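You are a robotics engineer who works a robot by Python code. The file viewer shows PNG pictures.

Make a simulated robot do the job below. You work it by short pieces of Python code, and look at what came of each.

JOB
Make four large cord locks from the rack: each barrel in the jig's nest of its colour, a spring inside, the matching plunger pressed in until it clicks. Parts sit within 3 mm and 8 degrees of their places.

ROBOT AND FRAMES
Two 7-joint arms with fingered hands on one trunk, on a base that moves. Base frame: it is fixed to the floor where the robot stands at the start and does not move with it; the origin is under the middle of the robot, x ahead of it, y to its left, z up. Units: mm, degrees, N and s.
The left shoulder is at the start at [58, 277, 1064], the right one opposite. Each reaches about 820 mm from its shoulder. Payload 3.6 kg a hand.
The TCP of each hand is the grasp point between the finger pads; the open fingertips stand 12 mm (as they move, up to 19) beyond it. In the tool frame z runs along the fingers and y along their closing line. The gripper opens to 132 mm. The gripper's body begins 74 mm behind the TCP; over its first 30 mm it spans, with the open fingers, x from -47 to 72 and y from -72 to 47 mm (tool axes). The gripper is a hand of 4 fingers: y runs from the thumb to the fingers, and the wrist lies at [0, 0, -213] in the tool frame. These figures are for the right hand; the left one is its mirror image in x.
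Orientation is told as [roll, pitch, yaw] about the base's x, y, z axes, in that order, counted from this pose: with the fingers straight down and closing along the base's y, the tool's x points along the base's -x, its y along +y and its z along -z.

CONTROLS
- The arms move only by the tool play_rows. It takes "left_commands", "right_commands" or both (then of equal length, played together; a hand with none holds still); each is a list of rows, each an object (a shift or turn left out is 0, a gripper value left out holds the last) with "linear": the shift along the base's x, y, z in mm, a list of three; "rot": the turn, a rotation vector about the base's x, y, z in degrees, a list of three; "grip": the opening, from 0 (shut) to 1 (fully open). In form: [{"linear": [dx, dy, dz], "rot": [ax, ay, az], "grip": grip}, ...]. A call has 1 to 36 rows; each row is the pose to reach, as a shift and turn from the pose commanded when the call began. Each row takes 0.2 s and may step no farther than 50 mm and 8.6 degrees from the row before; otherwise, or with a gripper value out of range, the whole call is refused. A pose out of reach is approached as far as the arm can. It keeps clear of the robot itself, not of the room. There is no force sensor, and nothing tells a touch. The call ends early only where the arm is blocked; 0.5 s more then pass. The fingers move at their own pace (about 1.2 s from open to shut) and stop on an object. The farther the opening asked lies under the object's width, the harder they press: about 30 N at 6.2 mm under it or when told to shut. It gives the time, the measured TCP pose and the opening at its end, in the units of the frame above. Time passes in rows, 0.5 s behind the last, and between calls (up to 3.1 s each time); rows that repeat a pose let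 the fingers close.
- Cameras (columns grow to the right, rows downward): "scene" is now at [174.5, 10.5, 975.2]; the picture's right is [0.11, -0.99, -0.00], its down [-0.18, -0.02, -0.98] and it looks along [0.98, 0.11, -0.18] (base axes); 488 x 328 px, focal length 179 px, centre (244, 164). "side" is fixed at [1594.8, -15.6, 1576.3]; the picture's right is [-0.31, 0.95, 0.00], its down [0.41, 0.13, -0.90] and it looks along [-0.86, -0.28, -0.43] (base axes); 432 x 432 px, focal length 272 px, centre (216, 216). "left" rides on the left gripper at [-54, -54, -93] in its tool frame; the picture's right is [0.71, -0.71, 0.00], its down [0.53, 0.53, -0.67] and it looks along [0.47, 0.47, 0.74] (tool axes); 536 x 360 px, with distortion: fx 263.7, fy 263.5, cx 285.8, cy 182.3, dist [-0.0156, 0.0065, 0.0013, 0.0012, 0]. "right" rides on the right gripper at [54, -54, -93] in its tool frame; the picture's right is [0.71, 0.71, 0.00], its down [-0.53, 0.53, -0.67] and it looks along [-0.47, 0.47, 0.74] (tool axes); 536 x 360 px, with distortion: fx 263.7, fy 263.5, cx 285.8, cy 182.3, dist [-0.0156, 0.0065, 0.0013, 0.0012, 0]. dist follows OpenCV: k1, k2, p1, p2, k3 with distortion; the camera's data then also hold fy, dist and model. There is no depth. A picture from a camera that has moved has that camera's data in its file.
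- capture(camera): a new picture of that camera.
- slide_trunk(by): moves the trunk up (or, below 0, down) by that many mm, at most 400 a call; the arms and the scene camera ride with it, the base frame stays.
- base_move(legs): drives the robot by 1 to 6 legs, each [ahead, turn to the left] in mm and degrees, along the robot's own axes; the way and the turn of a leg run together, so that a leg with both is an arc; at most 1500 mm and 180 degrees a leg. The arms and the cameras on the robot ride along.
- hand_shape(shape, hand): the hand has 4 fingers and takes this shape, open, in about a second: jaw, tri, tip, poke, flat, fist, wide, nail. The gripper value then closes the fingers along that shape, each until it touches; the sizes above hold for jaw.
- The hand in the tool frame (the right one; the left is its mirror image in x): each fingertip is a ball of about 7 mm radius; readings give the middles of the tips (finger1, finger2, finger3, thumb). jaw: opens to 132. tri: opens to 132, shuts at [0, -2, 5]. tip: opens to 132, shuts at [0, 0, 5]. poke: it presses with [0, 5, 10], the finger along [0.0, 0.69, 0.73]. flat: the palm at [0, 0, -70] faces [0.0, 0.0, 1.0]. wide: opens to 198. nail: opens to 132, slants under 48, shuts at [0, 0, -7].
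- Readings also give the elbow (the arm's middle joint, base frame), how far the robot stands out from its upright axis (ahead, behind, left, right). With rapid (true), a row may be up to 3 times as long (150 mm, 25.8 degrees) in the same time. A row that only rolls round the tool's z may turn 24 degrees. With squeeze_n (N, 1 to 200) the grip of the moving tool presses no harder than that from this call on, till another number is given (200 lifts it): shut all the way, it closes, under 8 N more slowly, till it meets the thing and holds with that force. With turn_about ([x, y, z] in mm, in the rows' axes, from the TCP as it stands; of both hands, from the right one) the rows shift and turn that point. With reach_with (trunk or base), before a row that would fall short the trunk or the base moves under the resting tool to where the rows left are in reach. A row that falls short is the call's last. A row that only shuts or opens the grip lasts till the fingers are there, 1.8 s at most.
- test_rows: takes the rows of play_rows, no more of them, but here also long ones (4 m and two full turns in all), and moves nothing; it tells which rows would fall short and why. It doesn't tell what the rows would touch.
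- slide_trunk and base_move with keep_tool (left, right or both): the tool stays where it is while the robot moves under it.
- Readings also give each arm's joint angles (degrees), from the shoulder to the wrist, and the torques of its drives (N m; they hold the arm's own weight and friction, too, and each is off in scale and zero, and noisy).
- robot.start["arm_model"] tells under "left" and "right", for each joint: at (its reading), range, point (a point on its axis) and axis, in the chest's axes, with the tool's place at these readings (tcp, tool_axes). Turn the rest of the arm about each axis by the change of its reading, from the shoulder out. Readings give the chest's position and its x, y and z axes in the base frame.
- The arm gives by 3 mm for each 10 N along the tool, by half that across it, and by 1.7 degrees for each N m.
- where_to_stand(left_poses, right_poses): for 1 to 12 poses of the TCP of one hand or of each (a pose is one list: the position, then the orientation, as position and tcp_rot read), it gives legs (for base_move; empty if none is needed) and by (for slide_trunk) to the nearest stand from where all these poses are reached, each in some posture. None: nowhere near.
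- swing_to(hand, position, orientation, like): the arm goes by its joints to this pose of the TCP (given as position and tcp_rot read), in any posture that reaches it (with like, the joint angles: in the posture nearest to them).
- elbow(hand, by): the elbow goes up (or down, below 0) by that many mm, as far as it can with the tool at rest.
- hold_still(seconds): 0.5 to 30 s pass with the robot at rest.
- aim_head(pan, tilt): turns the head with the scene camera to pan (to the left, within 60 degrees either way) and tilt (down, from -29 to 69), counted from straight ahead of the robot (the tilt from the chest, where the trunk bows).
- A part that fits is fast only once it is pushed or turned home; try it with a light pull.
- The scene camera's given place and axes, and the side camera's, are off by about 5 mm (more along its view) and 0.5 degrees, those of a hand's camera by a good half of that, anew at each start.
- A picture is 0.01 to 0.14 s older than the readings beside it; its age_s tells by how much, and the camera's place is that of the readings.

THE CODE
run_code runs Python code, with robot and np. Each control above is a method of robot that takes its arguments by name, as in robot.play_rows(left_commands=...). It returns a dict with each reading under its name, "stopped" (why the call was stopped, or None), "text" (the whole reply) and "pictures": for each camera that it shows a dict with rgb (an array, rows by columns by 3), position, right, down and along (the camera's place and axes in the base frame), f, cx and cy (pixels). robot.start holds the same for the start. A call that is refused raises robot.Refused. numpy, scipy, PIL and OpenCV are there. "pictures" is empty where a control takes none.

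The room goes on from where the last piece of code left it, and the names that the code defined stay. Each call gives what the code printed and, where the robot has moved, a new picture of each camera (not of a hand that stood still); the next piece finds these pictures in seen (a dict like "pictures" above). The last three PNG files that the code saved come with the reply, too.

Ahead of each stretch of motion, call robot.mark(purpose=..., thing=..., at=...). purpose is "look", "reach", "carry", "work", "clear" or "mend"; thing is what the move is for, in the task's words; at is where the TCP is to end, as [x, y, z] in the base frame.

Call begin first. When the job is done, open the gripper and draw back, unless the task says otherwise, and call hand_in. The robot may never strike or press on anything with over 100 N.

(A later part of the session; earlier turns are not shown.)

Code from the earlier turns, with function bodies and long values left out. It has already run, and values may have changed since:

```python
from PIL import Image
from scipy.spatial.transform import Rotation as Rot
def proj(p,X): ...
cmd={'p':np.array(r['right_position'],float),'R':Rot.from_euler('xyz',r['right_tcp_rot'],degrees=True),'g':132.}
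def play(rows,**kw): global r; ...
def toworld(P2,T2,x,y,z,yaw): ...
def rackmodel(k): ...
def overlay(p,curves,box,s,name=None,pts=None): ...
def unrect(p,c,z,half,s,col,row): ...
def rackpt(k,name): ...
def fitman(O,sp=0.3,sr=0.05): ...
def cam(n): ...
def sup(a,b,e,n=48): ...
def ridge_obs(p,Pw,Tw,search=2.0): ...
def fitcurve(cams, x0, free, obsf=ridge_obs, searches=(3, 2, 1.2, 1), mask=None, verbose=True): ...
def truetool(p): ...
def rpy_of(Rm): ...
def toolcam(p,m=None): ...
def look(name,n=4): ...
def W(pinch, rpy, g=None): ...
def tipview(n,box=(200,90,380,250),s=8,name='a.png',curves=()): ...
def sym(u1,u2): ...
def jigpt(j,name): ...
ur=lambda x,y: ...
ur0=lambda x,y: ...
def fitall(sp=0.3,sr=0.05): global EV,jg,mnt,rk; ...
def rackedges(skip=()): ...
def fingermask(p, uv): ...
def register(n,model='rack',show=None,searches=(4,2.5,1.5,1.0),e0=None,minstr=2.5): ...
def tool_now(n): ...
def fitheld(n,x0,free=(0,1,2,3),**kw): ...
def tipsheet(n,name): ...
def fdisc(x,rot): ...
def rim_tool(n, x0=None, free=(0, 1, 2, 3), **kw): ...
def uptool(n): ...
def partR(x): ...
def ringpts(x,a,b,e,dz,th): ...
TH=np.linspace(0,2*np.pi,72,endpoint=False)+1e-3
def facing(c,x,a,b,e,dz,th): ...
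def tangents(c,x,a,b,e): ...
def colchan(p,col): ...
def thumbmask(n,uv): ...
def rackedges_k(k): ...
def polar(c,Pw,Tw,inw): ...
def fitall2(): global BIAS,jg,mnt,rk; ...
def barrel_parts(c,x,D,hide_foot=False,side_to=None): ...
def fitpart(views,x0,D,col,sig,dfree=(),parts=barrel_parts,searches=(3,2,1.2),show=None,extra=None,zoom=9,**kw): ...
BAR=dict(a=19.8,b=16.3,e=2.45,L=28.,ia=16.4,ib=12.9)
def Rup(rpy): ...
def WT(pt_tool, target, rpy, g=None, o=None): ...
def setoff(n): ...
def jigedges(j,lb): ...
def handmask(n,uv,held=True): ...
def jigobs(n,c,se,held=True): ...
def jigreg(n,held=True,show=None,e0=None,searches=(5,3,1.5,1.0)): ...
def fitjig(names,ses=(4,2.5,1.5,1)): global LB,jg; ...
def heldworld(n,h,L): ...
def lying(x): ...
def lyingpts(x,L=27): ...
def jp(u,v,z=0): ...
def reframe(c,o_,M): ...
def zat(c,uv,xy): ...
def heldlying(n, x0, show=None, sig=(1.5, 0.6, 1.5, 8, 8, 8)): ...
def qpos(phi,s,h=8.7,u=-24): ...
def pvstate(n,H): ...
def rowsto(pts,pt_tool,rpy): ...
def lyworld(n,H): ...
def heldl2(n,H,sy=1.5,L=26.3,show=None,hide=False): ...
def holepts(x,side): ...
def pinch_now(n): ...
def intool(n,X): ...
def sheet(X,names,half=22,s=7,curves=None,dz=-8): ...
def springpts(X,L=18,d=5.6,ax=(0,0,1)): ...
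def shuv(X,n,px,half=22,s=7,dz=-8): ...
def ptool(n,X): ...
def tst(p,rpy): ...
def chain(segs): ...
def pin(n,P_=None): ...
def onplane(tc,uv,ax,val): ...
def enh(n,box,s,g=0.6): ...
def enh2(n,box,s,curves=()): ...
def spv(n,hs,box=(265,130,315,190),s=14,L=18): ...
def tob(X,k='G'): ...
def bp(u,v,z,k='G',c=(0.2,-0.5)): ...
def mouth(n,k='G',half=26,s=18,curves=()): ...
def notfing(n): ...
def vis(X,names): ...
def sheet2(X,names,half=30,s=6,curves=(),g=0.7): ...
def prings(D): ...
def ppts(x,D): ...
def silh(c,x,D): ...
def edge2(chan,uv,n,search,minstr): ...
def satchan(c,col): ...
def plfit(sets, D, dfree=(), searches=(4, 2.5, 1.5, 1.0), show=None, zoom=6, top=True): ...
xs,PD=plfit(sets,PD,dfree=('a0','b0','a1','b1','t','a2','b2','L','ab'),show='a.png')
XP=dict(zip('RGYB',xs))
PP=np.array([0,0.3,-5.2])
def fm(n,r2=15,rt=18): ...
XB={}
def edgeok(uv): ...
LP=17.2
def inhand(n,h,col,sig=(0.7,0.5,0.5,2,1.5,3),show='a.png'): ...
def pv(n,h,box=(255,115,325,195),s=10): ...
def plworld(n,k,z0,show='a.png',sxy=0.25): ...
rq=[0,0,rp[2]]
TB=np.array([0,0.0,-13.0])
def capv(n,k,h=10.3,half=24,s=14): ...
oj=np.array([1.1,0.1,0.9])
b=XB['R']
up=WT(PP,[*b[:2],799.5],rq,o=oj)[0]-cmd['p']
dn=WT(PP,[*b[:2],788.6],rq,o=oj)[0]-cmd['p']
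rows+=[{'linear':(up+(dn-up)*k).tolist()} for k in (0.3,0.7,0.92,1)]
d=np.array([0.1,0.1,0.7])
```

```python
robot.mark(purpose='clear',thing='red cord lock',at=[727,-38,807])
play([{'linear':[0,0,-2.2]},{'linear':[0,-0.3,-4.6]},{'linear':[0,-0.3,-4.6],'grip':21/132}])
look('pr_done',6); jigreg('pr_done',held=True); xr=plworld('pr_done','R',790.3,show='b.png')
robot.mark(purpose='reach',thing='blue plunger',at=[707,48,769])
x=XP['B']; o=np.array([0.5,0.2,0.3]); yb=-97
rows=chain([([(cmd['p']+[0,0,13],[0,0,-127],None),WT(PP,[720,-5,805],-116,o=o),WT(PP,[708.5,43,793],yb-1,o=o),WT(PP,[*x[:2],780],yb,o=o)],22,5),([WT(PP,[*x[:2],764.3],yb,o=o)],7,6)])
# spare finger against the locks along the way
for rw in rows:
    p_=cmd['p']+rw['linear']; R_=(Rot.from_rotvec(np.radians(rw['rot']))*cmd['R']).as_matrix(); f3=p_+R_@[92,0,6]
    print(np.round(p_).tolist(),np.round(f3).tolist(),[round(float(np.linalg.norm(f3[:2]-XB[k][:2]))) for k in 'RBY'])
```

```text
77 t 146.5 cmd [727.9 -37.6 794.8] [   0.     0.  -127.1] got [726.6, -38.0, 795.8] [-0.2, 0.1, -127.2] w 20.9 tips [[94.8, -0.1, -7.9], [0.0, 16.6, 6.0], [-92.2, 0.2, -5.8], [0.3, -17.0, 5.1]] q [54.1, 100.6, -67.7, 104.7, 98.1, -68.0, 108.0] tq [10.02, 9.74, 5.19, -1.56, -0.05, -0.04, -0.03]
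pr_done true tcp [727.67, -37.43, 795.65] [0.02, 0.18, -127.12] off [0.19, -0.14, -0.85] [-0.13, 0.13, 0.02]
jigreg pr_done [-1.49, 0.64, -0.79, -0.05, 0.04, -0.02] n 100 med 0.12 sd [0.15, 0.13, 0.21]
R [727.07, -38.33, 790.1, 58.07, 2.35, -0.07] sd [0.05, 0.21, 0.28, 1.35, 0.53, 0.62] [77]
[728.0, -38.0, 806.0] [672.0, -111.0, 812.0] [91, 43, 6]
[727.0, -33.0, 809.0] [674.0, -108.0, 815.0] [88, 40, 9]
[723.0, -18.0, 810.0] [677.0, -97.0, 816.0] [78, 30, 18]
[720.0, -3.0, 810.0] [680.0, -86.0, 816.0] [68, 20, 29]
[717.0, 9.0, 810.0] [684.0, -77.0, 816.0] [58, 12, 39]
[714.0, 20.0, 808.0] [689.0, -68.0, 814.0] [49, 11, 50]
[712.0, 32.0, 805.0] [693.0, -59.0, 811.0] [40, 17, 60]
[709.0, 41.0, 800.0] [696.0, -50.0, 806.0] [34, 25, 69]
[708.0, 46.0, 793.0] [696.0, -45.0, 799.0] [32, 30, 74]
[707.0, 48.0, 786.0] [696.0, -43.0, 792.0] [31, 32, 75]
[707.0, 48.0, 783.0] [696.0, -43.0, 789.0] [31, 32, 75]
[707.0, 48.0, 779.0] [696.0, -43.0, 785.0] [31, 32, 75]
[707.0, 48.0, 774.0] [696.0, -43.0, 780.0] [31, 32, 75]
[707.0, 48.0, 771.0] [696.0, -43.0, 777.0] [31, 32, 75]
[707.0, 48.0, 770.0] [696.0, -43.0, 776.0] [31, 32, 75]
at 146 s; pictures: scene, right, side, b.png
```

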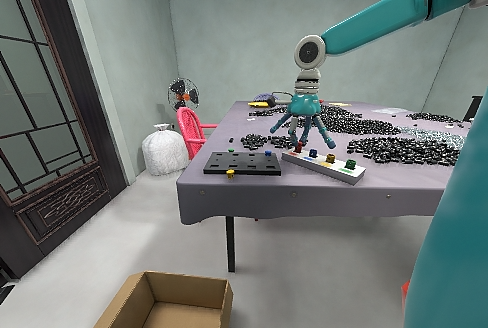

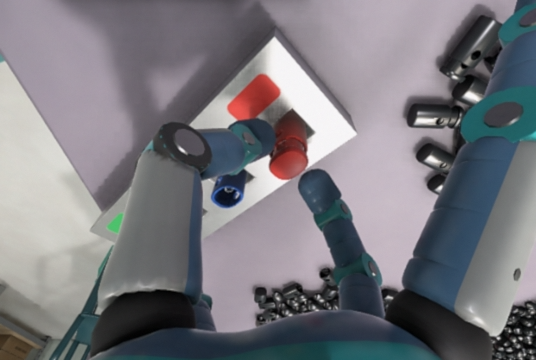

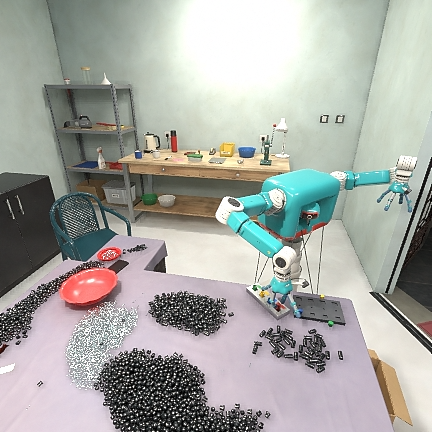

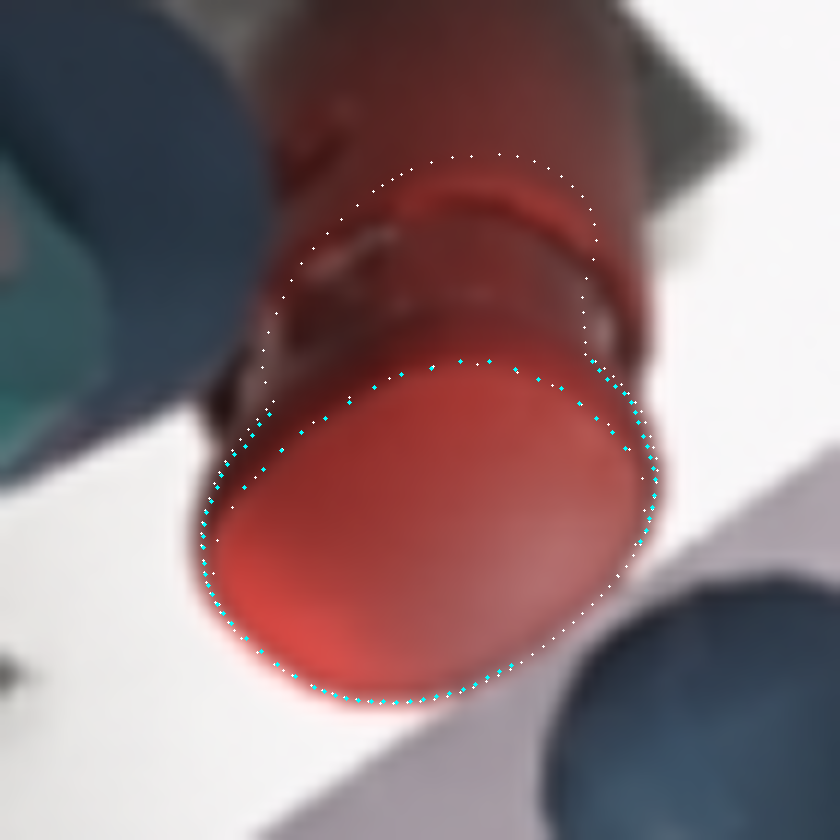

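```python
play(rows)
look('pb_at',6); register('pb_at'); print(pin('pb_at',PP),x[:3]); setoff('pb_at')
xs_,_=plfit([dict(col='B',x=x,sig=[1,1,.05,3,.05,.05],zmin=756,views=[(cam('pb_at'),fm('pb_at'))])],PD,show='a.png',zoom=12,searches=(2.5,1.5,1))
print(intool('pb_at',xs_[0]))
```

```text
78 t 149.8 cmd [707.5  48.3 769.8] [  0.   0. -97.] got [707.1, 47.5, 770.7] [0.1, -0.3, -97.1] w 20.9 tips [[96.3, 0.8, -10.1], [0.0, 16.6, 6.0], [-95.7, 0.2, -10.1], [0.3, -17.0, 5.1]] q [60.6, 85.7, -69.9, 100.1, 91.4, -72.5, 88.7] tq [12.94, 8.22, 5.38, -1.11, -0.08, -0.03, -0.05]
pb_at true tcp [707.93, 48.2, 768.71] [0.11, -0.53, -97.05] off [-0.45, 0.13, 1.09] [0.54, 0.04, 0.05]
reg pb_at [-0.67, -0.21, 0.65, -0.02, -0.03, -0.08] n 64 med 0.19 sd [0.17, 0.15, 0.1]
[707.6  47.9 764.2] [707.3  48.1 766. ]
off [0.22, 0.34, 0.44]
B [707.38, 48.05, 766.01, 95.91, -0.03, -0.02] sd [0.06, 0.05, 0.05, 1.42, 0.05, 0.05] [78]
[-0.1  0.1 -3.4 13.  -0.1  0.5]
at 150 s; pictures: scene, right, side, a.png
```

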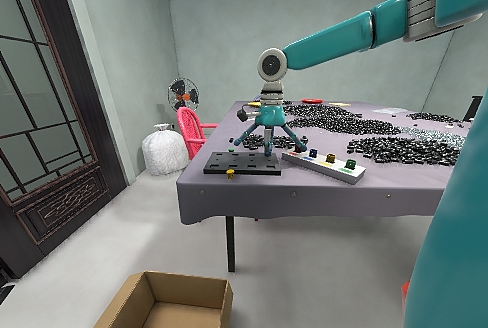

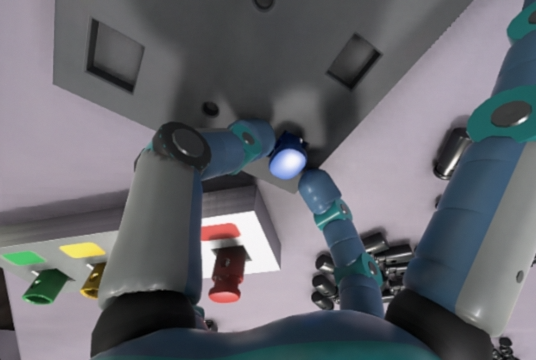

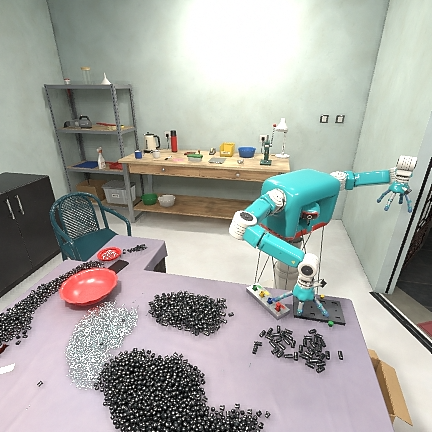

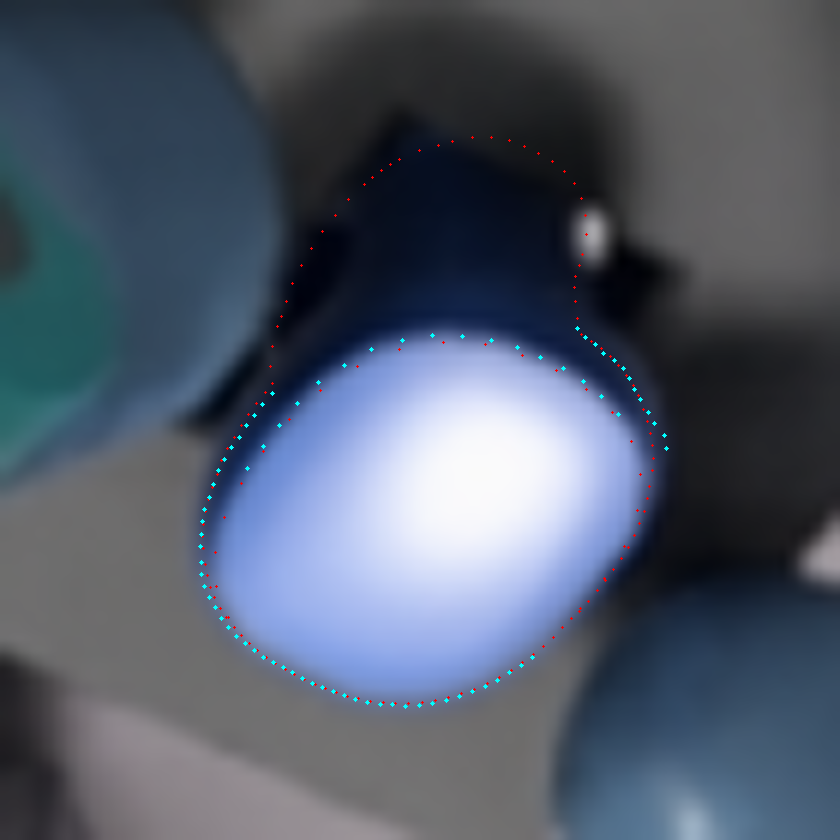

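```python
Image.fromarray(np.hstack([capv('pb_at','R',h=12,half=34,s=14)])).save('b.png')
play([{'grip':0.0},{'grip':0.0}],squeeze_n=3)
look('pb_grip',6); register('pb_grip'); print(pin('pb_grip',PP),x[:3]); setoff('pb_grip')
xs_,_=plfit([dict(col='B',x=x,sig=[1,1,.05,6,1,1],zmin=756,views=[(cam('pb_grip'),fm('pb_grip'))])],PD,show='a.png',zoom=12,searches=(2.5,1.5,1))
hp=intool('pb_grip',xs_[0]); print(hp)
```

```text
79 t 150.9 cmd [707.5  48.3 769.8] [  0.   0. -97.] got [707.3, 47.5, 770.9] [0.1, -0.2, -97.1] w 11.6 tips [[91.6, -0.2, -5.8], [0.6, 11.7, 7.1], [-91.4, -0.3, -5.2], [0.6, -13.1, 4.6]] q [60.7, 85.7, -69.9, 100.1, 91.4, -72.5, 88.7] tq [13.45, 8.68, 5.43, -0.8, -0.07, -0.04, 0.0]
pb_grip true tcp [708.06, 48.23, 769.01] [0.13, -0.51, -97.06] off [-0.58, 0.1, 0.79] [0.52, 0.07, 0.06]
reg pb_grip [-0.66, -0.16, 0.7, -0.01, -0.04, -0.06] n 61 med 0.16 sd [0.17, 0.15, 0.1]
[707.7  48.  764.5] [707.3  48.1 766. ]
off [0.07, 0.26, 0.09]
B [707.6, 47.84, 766.0, 91.16, -1.96, -0.59] sd [0.09, 0.05, 0.05, 2.53, 0.47, 0.82] [50]
[ 0.2  0.2 -3.7  8.2  0.7 -1.4]
at 151 s; pictures: scene, right, side, b.png, a.png
```

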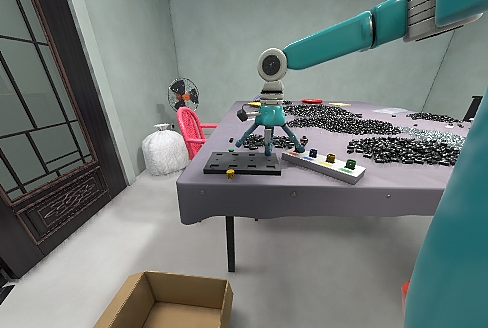

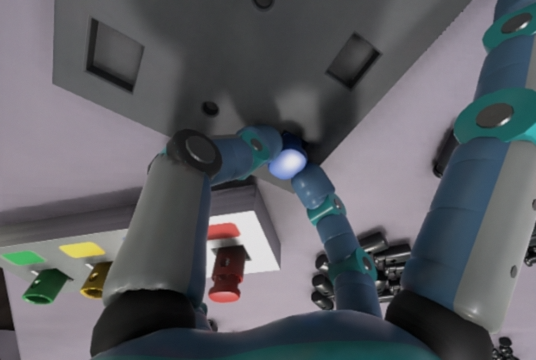

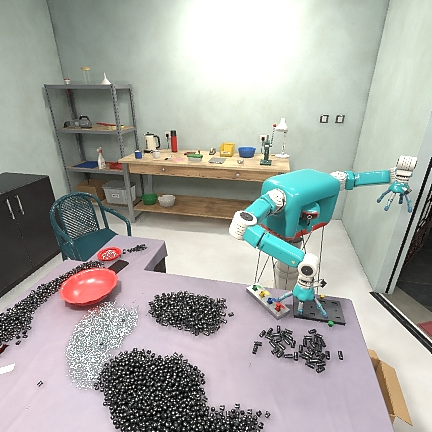

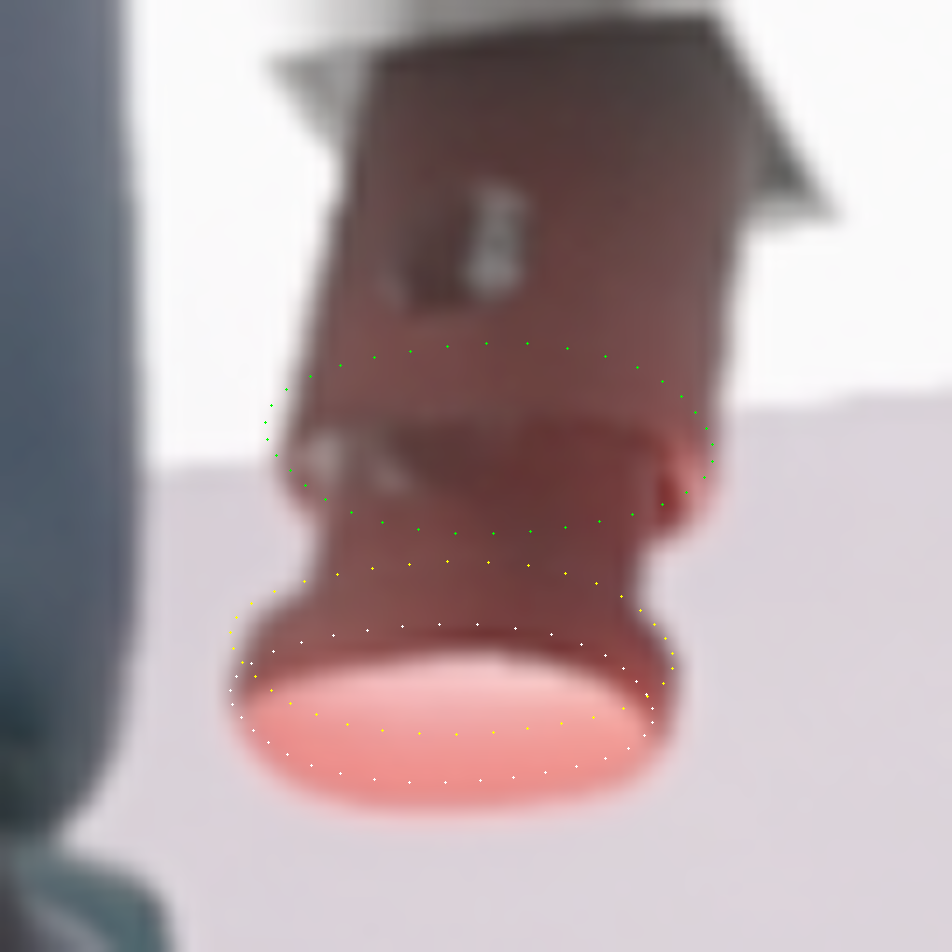

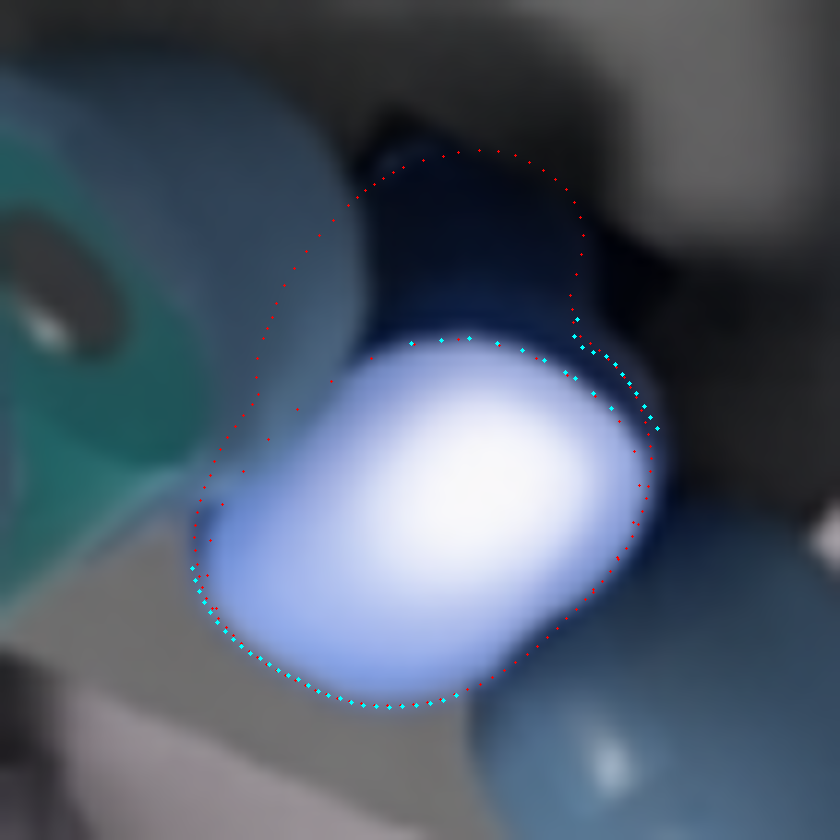

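```python
hp=np.array([0.1,0.2,-3.6,10.5,0,0.3]); FT=hp[:3]+partR(hp)@[0,0,-LP]; b=XB['B']
robot.mark(purpose='carry',thing='blue plunger',at=[696,-75,794])
oj=np.array([1.1,0.2,0.8]); rp=[0,0,b[3]-180-hp[3]]
rows=chain([([(cmd['p']+[0,0,12],[0,0,-97],None),WT(FT,[705.5,40,780],-100,o=oj),WT(FT,[697,-50,791],-137,o=oj),WT(FT,[*b[:2],787],rp,o=oj)],22,6),
            ([WT(FT,[*b[:2],782],rp,o=oj)],5,6)])
for rw in rows:
    p_=cmd['p']+rw['linear']; R_=(Rot.from_rotvec(np.radians(rw['rot']))*cmd['R']).as_matrix(); f3=p_+R_@[89,0,3]
    print(np.round(p_).tolist(),np.round(f3).tolist(),[round(float(np.linalg.norm(f3[:2]-XB[k][:2]))) for k in 'RBY'])
```

```text
[707.0, 48.0, 780.0] [697.0, -40.0, 783.0] [30, 35, 78]
[707.0, 42.0, 801.0] [692.0, -46.0, 804.0] [36, 29, 71]
[705.0, 32.0, 805.0] [685.0, -55.0, 808.0] [46, 24, 60]
[704.0, 21.0, 807.0] [676.0, -64.0, 810.0] [58, 24, 49]
[702.0, 8.0, 809.0] [666.0, -73.0, 812.0] [71, 31, 39]
[701.0, -6.0, 811.0] [656.0, -82.0, 814.0] [84, 41, 32]
[700.0, -21.0, 812.0] [646.0, -92.0, 815.0] [97, 53, 29]
[699.0, -36.0, 812.0] [638.0, -102.0, 815.0] [109, 64, 30]
[698.0, -53.0, 812.0] [632.0, -113.0, 815.0] [121, 75, 35]
[698.0, -67.0, 810.0] [628.0, -123.0, 813.0] [131, 83, 40]
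[697.0, -75.0, 809.0] [627.0, -129.0, 812.0] [135, 88, 43]
[697.0, -75.0, 807.0] [627.0, -129.0, 810.0] [135, 88, 43]
[697.0, -75.0, 805.0] [627.0, -129.0, 808.0] [135, 88, 43]
[697.0, -75.0, 804.0] [627.0, -129.0, 807.0] [135, 88, 43]
at 151 s; pictures: none, as the robot has not moved
```

```python
play([{'linear':[0,0,3.5],'rot':[0,0,0]}]+rows)
look('pb_hov',8); jigreg('pb_hov',held=True); setoff('pb_hov')
h2=inhand('pb_hov',hp,'B',sig=(0.7,0.5,0.3,5,3,3)); heldworld('pb_hov',h2,LP); heldworld('pb_hov',hp,LP); print(b)
tipview('pb_hov',name='b.png',curves=[(ringpts(b,BAR['a'],BAR['b'],BAR['e'],0,TH)[0],(0,255,0))])
```

```text
80 t 154.3 cmd [697.4 -74.7 803.6] [   0.     0.  -142.7] got [697.5, -74.3, 803.9] [0.1, -0.2, -142.6] w 11.4 tips [[87.2, 0.3, -2.3], [0.6, 11.7, 7.1], [-85.9, -0.5, -2.8], [0.6, -13.1, 4.6]] q [52.6, 109.4, -70.2, 114.2, 99.5, -63.3, 124.0] tq [7.24, 9.12, 4.92, -1.86, -0.06, -0.02, -0.09]
pb_hov true tcp [696.96, -74.3, 801.38] [0.07, -0.13, -142.63] off [0.43, -0.43, 2.22] [0.13, -0.06, -0.07]
jigreg pb_hov [-0.05, -0.15, 0.11, -0.03, -0.02, -0.04] n 91 med 0.21 sd [0.18, 0.16, 0.15]
off [0.48, -0.28, 2.11]
B [-0.33, -0.23, -3.6, 7.13, 1.36, 3.75] sd [0.12, 0.15, 0.22, 1.71, 0.45, 0.41] [65]
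tcp [696.91, -74.45, 801.49] foot [698.15, -73.76, 780.73] top [697.03, -74.08, 797.89] yaw -135.5
tcp [696.91, -74.45, 801.49] foot [697.0, -74.67, 780.69] top [696.94, -74.68, 797.89] yaw -132.1
[696.4 -75.1 778.4  47.8   0.    0. ]
at 154 s; pictures: scene, right, side, a.png, b.png
```

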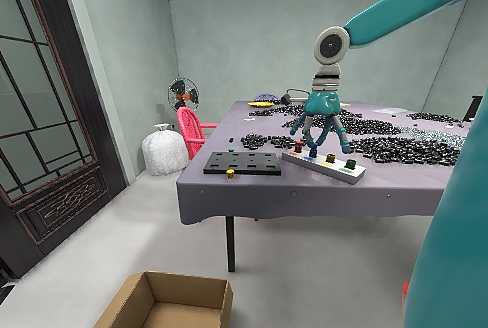

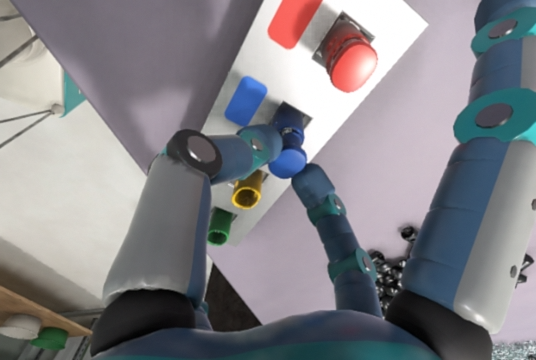

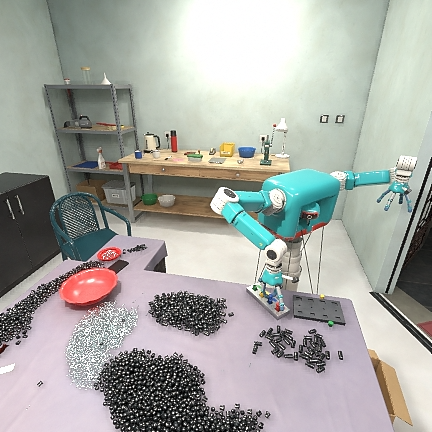

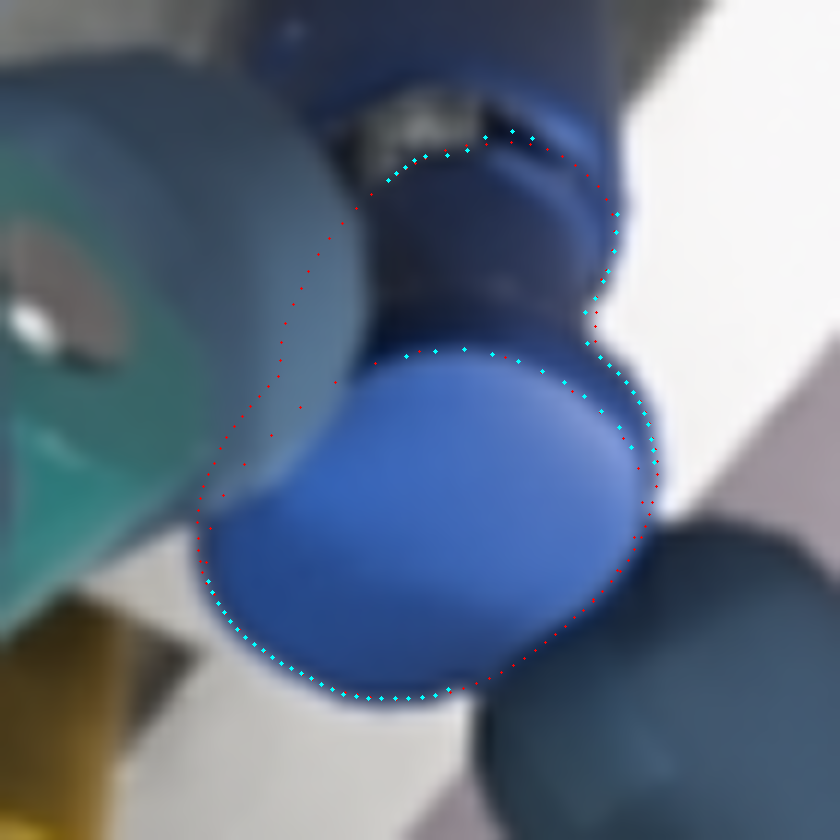

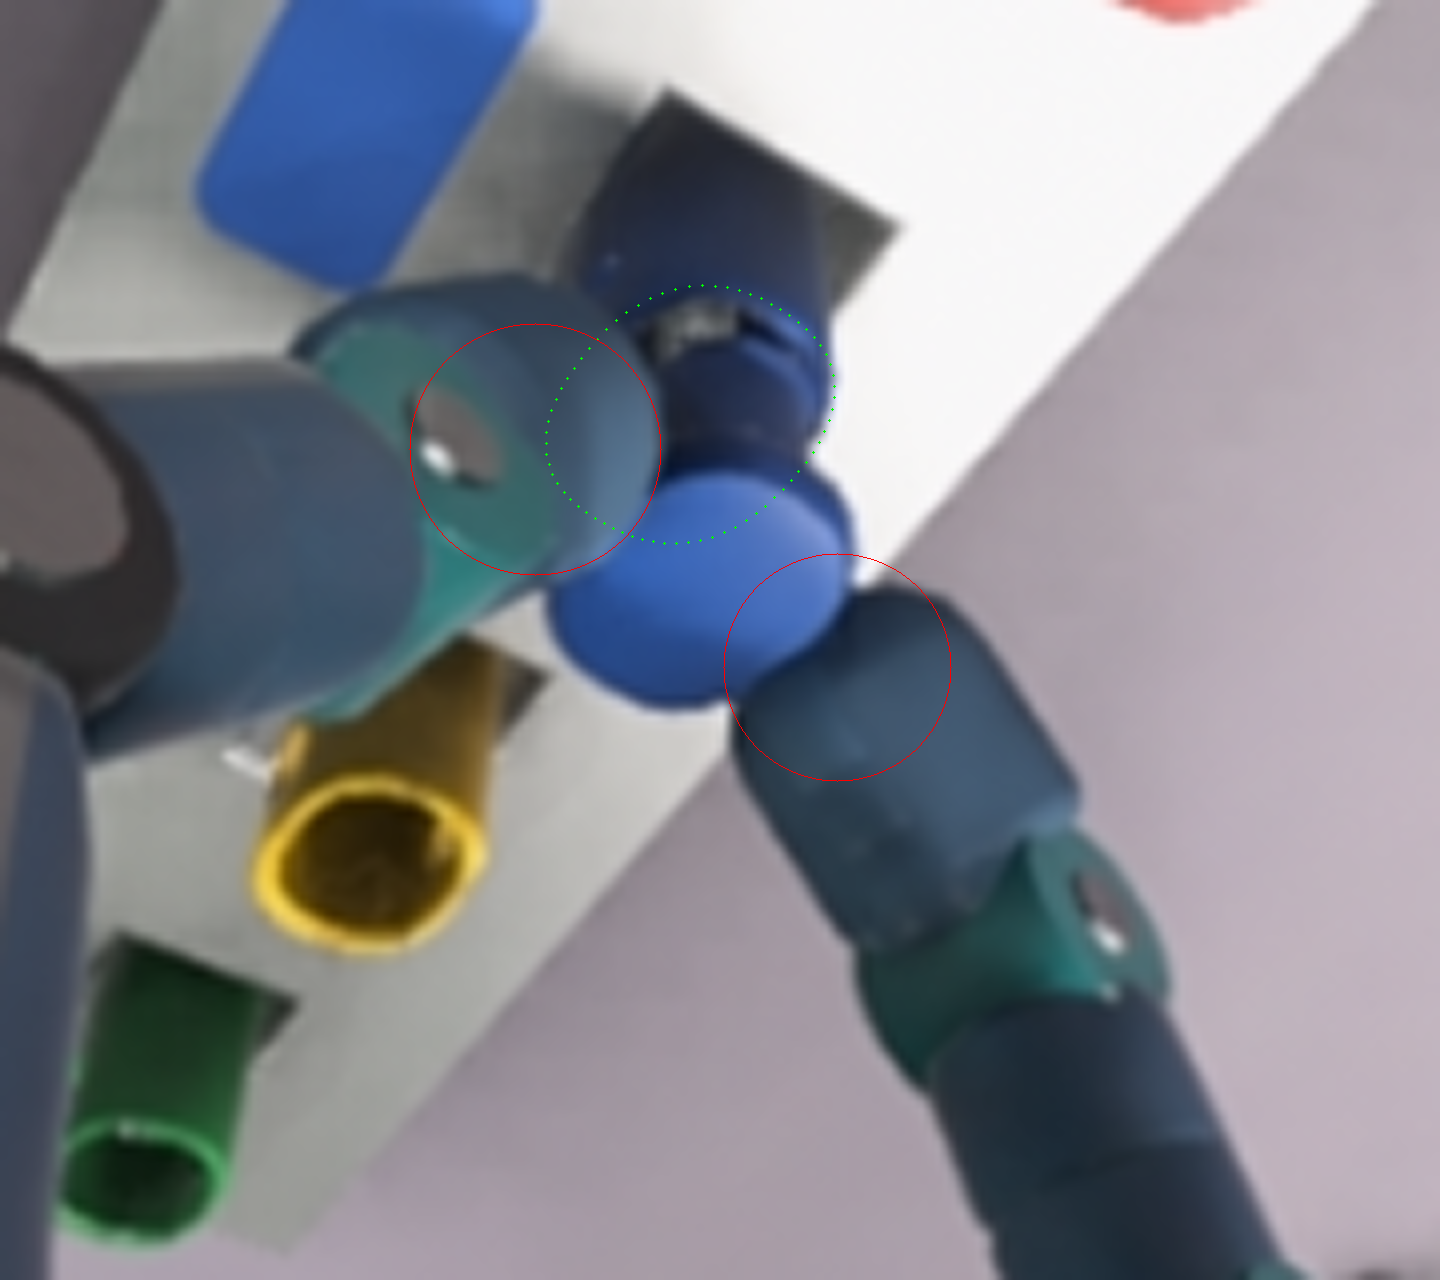

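```python
def pv(n,h,box=(258,118,318,188),s=12,g=0.55,col=(255,255,0)):
    c=dict(uptool(n)); c['rgb']=((c['rgb']/255.)**g*255).astype(np.uint8); P_=np.vstack(ppts(h,PD)); i2,uv,_=silh(c,h,PD)
    return overlay(c,[(P_[np.r_[i2[::2],np.arange(0,96,4)]],col)],box,s)
h3=np.array([-0.3,-0.2,-3.6,8,0,0.5])
Image.fromarray(np.hstack([pv('pb_hov',hp),pv('pb_hov',h3)])).save('a.png')
```

```text
at 154 s; pictures: a.png
```

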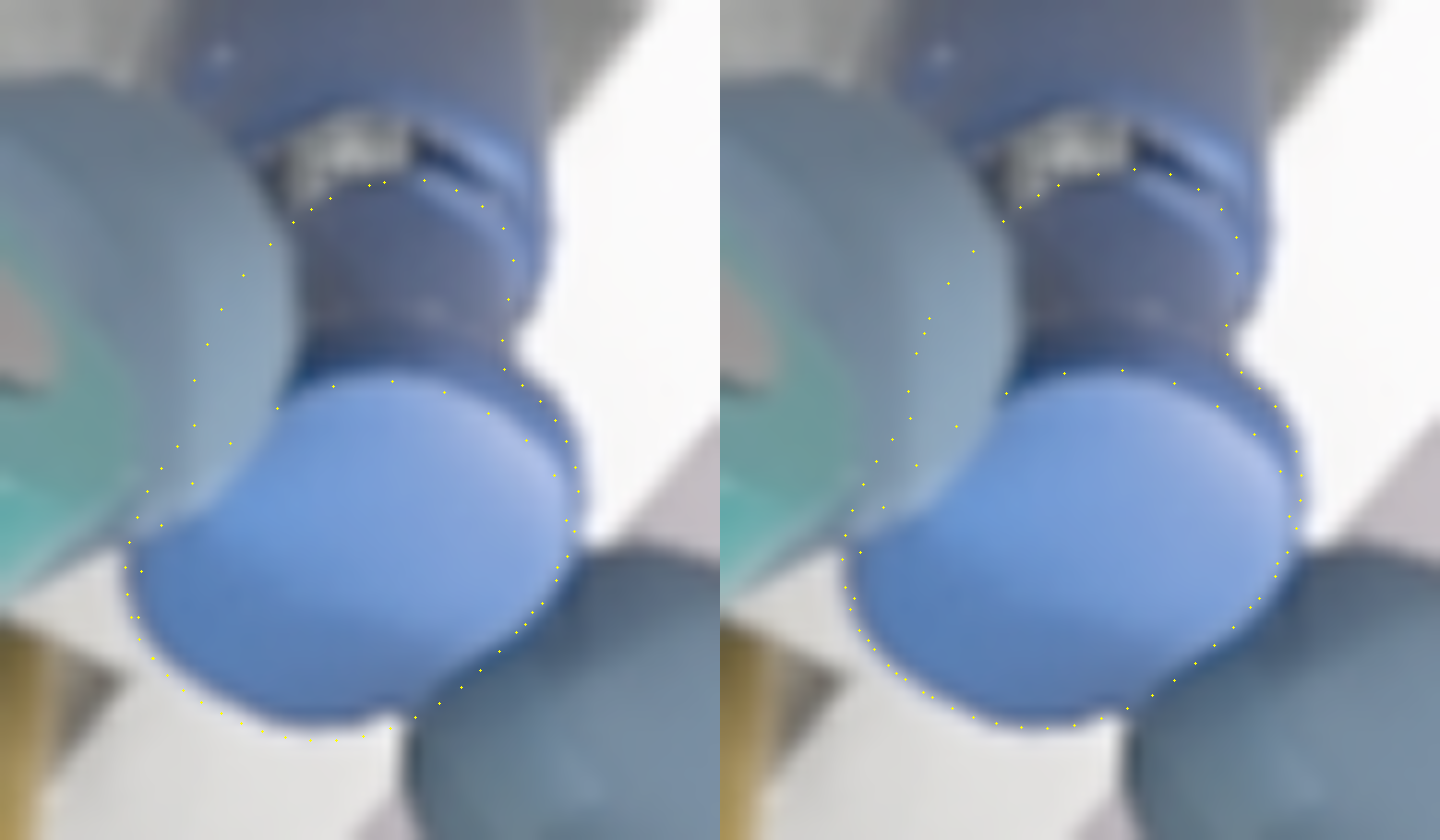

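```python
hp=h3; FT=hp[:3]+partR(hp)@[0,0,-LP]; rp=[0,0,-140.0]
oj=np.array([0.8,-0.2,1.7])
def rws(P_,pts,rpy,o):
    R_=np.degrees((Rot.from_euler('xyz',rpy,degrees=True)*cmd['R'].inv()).as_rotvec()).tolist()
    return [{'linear':(WT(P_,p,rpy,o=o)[0]-cmd['p']).tolist(),'rot':R_} for p in pts]
play(rws(FT,[[*b[:2],z] for z in (780.3,779.3,778.2,777.0)],rp,oj))
look('pb_in1',8); jigreg('pb_in1',held=True); setoff('pb_in1'); heldworld('pb_in1',hp,LP)
Image.fromarray(np.hstack([pv('pb_in1',hp)])).save('a.png')
```

```text
81 t 155.5 cmd [697.  -75.7 799.5] [   0.    0. -140.] got [696.1, -77.7, 797.6] [0.0, -0.2, -140.2] w 10.6 tips [[87.2, 0.3, -2.3], [0.5, 12.4, 5.8], [-85.9, -0.5, -2.8], [0.6, -13.1, 4.6]] q [52.0, 109.4, -70.5, 114.3, 99.1, -62.5, 121.5] tq [7.33, 10.02, 4.74, -1.44, -0.08, -0.03, -0.01]
pb_in1 true tcp [696.66, -76.94, 798.54] [0.09, -0.27, -140.25] off [0.32, 1.19, 0.96] [0.24, -0.15, 0.25]
jigreg pb_in1 [-0.46, 0.37, -1.49, -0.05, -0.01, 0.01] n 94 med 0.18 sd [0.17, 0.15, 0.14]
off [0.78, 0.83, 2.45]
tcp [696.21, -76.57, 797.05] foot [696.37, -76.21, 776.25] top [696.3, -76.24, 793.45] yaw -132.2
at 155 s; pictures: scene, right, side, a.png
```

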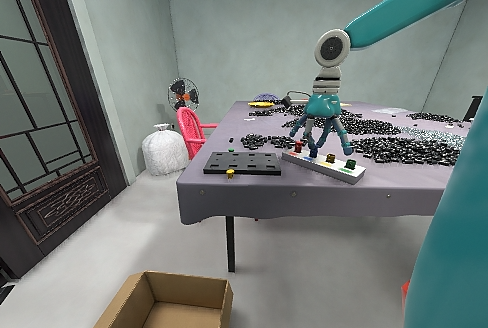

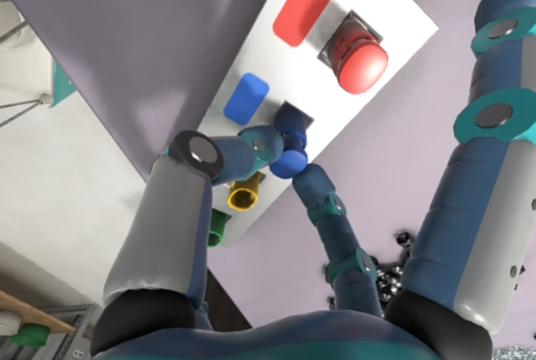

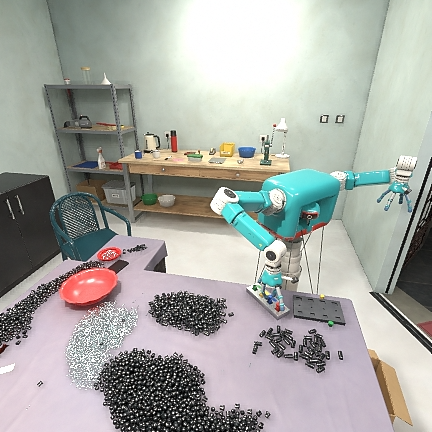

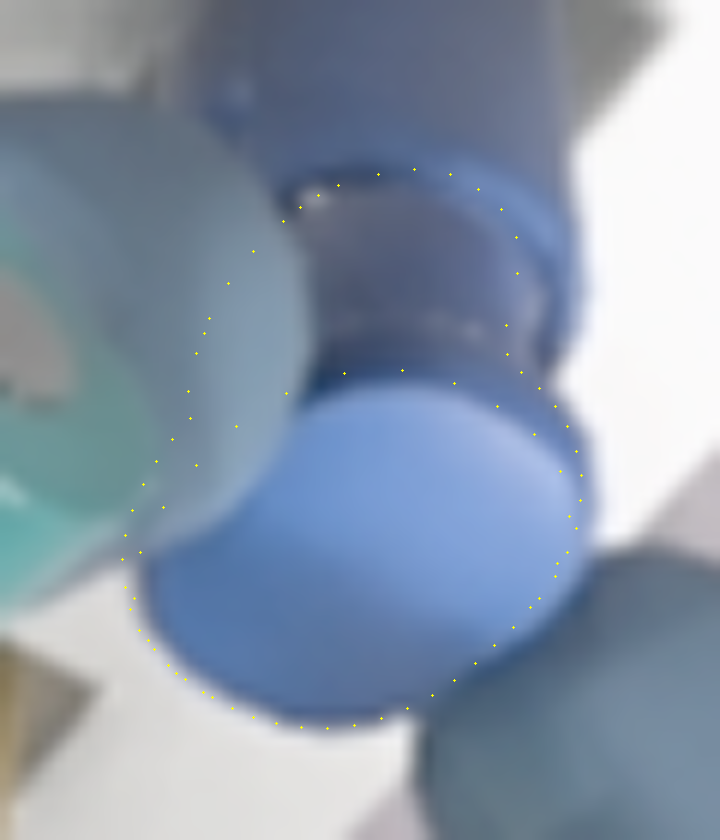

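```python
play([{'linear':[-0.2,0.8,-0.5]},{'linear':[-0.2,1.1,-1.5]},{'linear':[-0.2,1.1,-2.4]},{'linear':[-0.2,1.1,-2.4],'grip':20/132}])
look('pb_rel',8); jigreg('pb_rel',held=True); setoff('pb_rel'); print(pin('pb_rel',PP))
xr=plworld('pb_rel','B',791.3,show='b.png',sxy=0.1)
Image.fromarray(np.hstack([capv('pb_rel','B',h=12,half=32,s=12)])).save('a.png')
```

```text
82 t 157.4 cmd [696.8 -74.6 797.1] [   0.    0. -140.] got [696.5, -75.5, 796.9] [0.0, -0.2, -140.2] w 20.5 tips [[94.3, 0.1, -8.6], [0.6, 17.5, 5.1], [-94.8, 0.2, -9.0], [0.6, -18.0, 4.4]] q [52.0, 108.9, -70.5, 114.2, 98.9, -62.6, 121.8] tq [7.89, 9.89, 4.87, -1.74, -0.07, -0.04, -0.01]
pb_rel true tcp [696.94, -75.35, 796.55] [0.13, -0.24, -140.25] off [-0.16, 0.71, 0.55] [0.25, -0.1, 0.25]
jigreg pb_rel [-0.74, 0.63, -1.02, -0.05, 0.0, 0.01] n 87 med 0.17 sd [0.17, 0.15, 0.14]
off [0.58, 0.09, 1.58]
[696.4 -75.  790.3]
B [696.61, -75.17, 790.51, 48.26, 2.22, -0.25] sd [0.04, 0.1, 0.14, 1.31, 0.47, 0.56] [75]
at 157 s; pictures: scene, right, side, b.png, a.png
```

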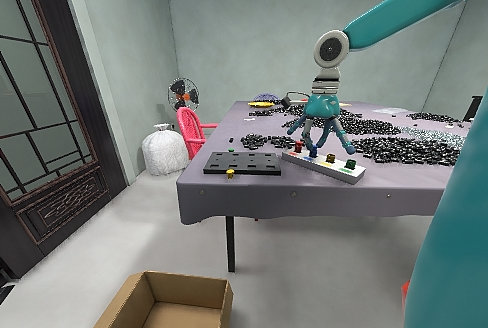

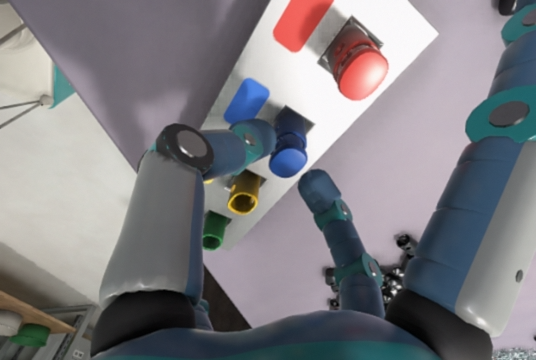

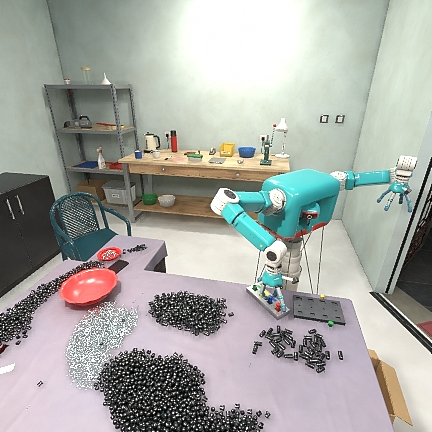

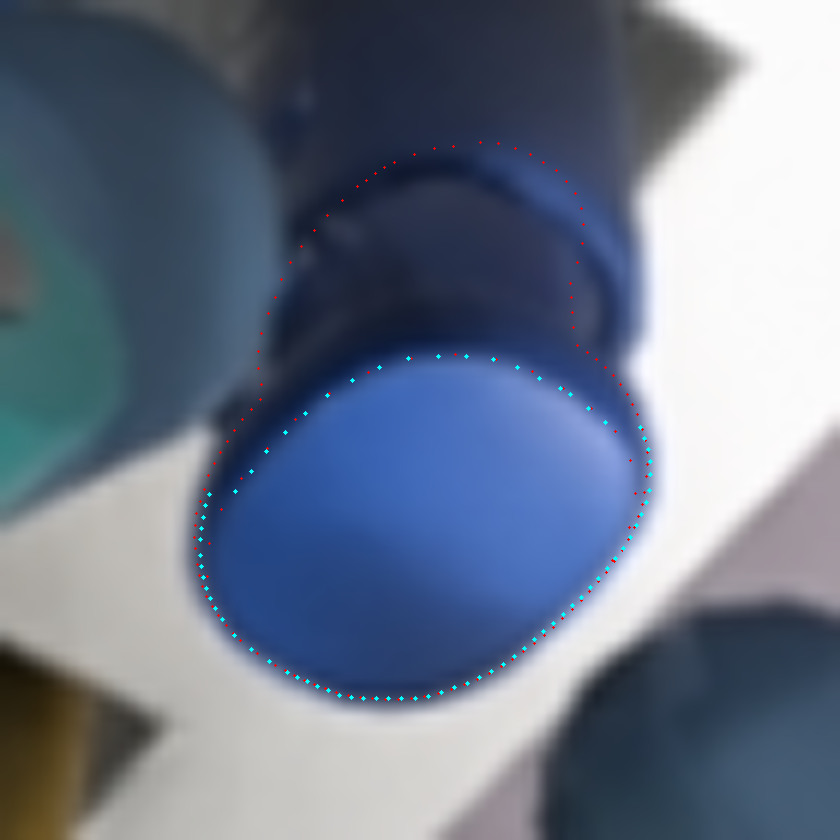

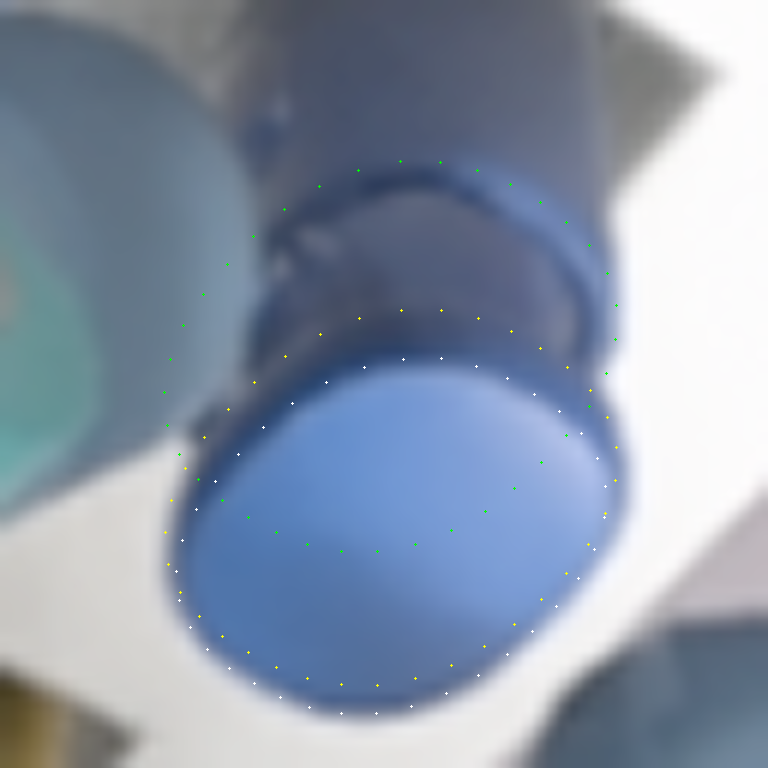

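```python
TB=np.array([0,0.6,-11.4])
def press(k,rp,oj,xy=None,depth=10.5,ztop=790.6):
    b=XB[k]; xy=b[:2] if xy is None else xy
    robot.mark(purpose='work',thing={'R':'red','B':'blue','G':'green','Y':'yellow'}[k]+' plunger',at=[round(float(xy[0]),1),round(float(xy[1]),1),800.5])
    rows=rws(TB,[[*xy,z] for z in (ztop-1.5,ztop+3,ztop+4.5)],rp,oj)
    rows.append(dict(rows[-1],grip=0.0))
    rows+=rws(TB,[[*xy,z] for z in (ztop+2.5,ztop,ztop-depth*0.25,ztop-depth*0.5,ztop-depth*0.78,ztop-depth)],rp,oj)
    play(rows,squeeze_n=200)
oj=np.array([0.7,0.1,1.6])
press('B',rp,oj,xy=np.array([696.5,-75.1]))
look('pb_p',6); jigreg('pb_p',held=True); setoff('pb_p'); print(pin('pb_p',TB))
Image.fromarray(np.hstack([capv('pb_p','B',h=12,half=32,s=12),capv('pr_p2','R',h=12,half=32,s=12)])).save('a.png')
```

```text
83 t 160.9 cmd [696.8 -74.5 793.1] [   0.    0. -140.] got [697.2, -73.9, 802.7] [0.3, 0.2, -140.2] w 0.1 tips [[79.1, 0.4, 3.2], [-0.6, 3.8, 4.0], [-82.9, 0.6, 0.3], [0.3, -2.8, 3.8]] q [52.0, 109.2, -69.8, 114.3, 98.9, -63.0, 121.9] tq [1.31, 4.37, 0.62, -0.44, 0.02, 0.35, -0.04]
pb_p true tcp [697.35, -73.55, 802.43] [0.32, 0.18, -140.26] off [-0.54, -0.99, -9.33] [0.12, 0.35, 0.26]
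jigreg pb_p [-1.15, -0.04, -1.67, -0.04, -0.01, 0.03] n 99 med 0.21 sd [0.18, 0.16, 0.13]
off [0.61, -0.95, -7.66]
[696.7 -74.1 789.4]
at 161 s; pictures: scene, right, side, a.png
```

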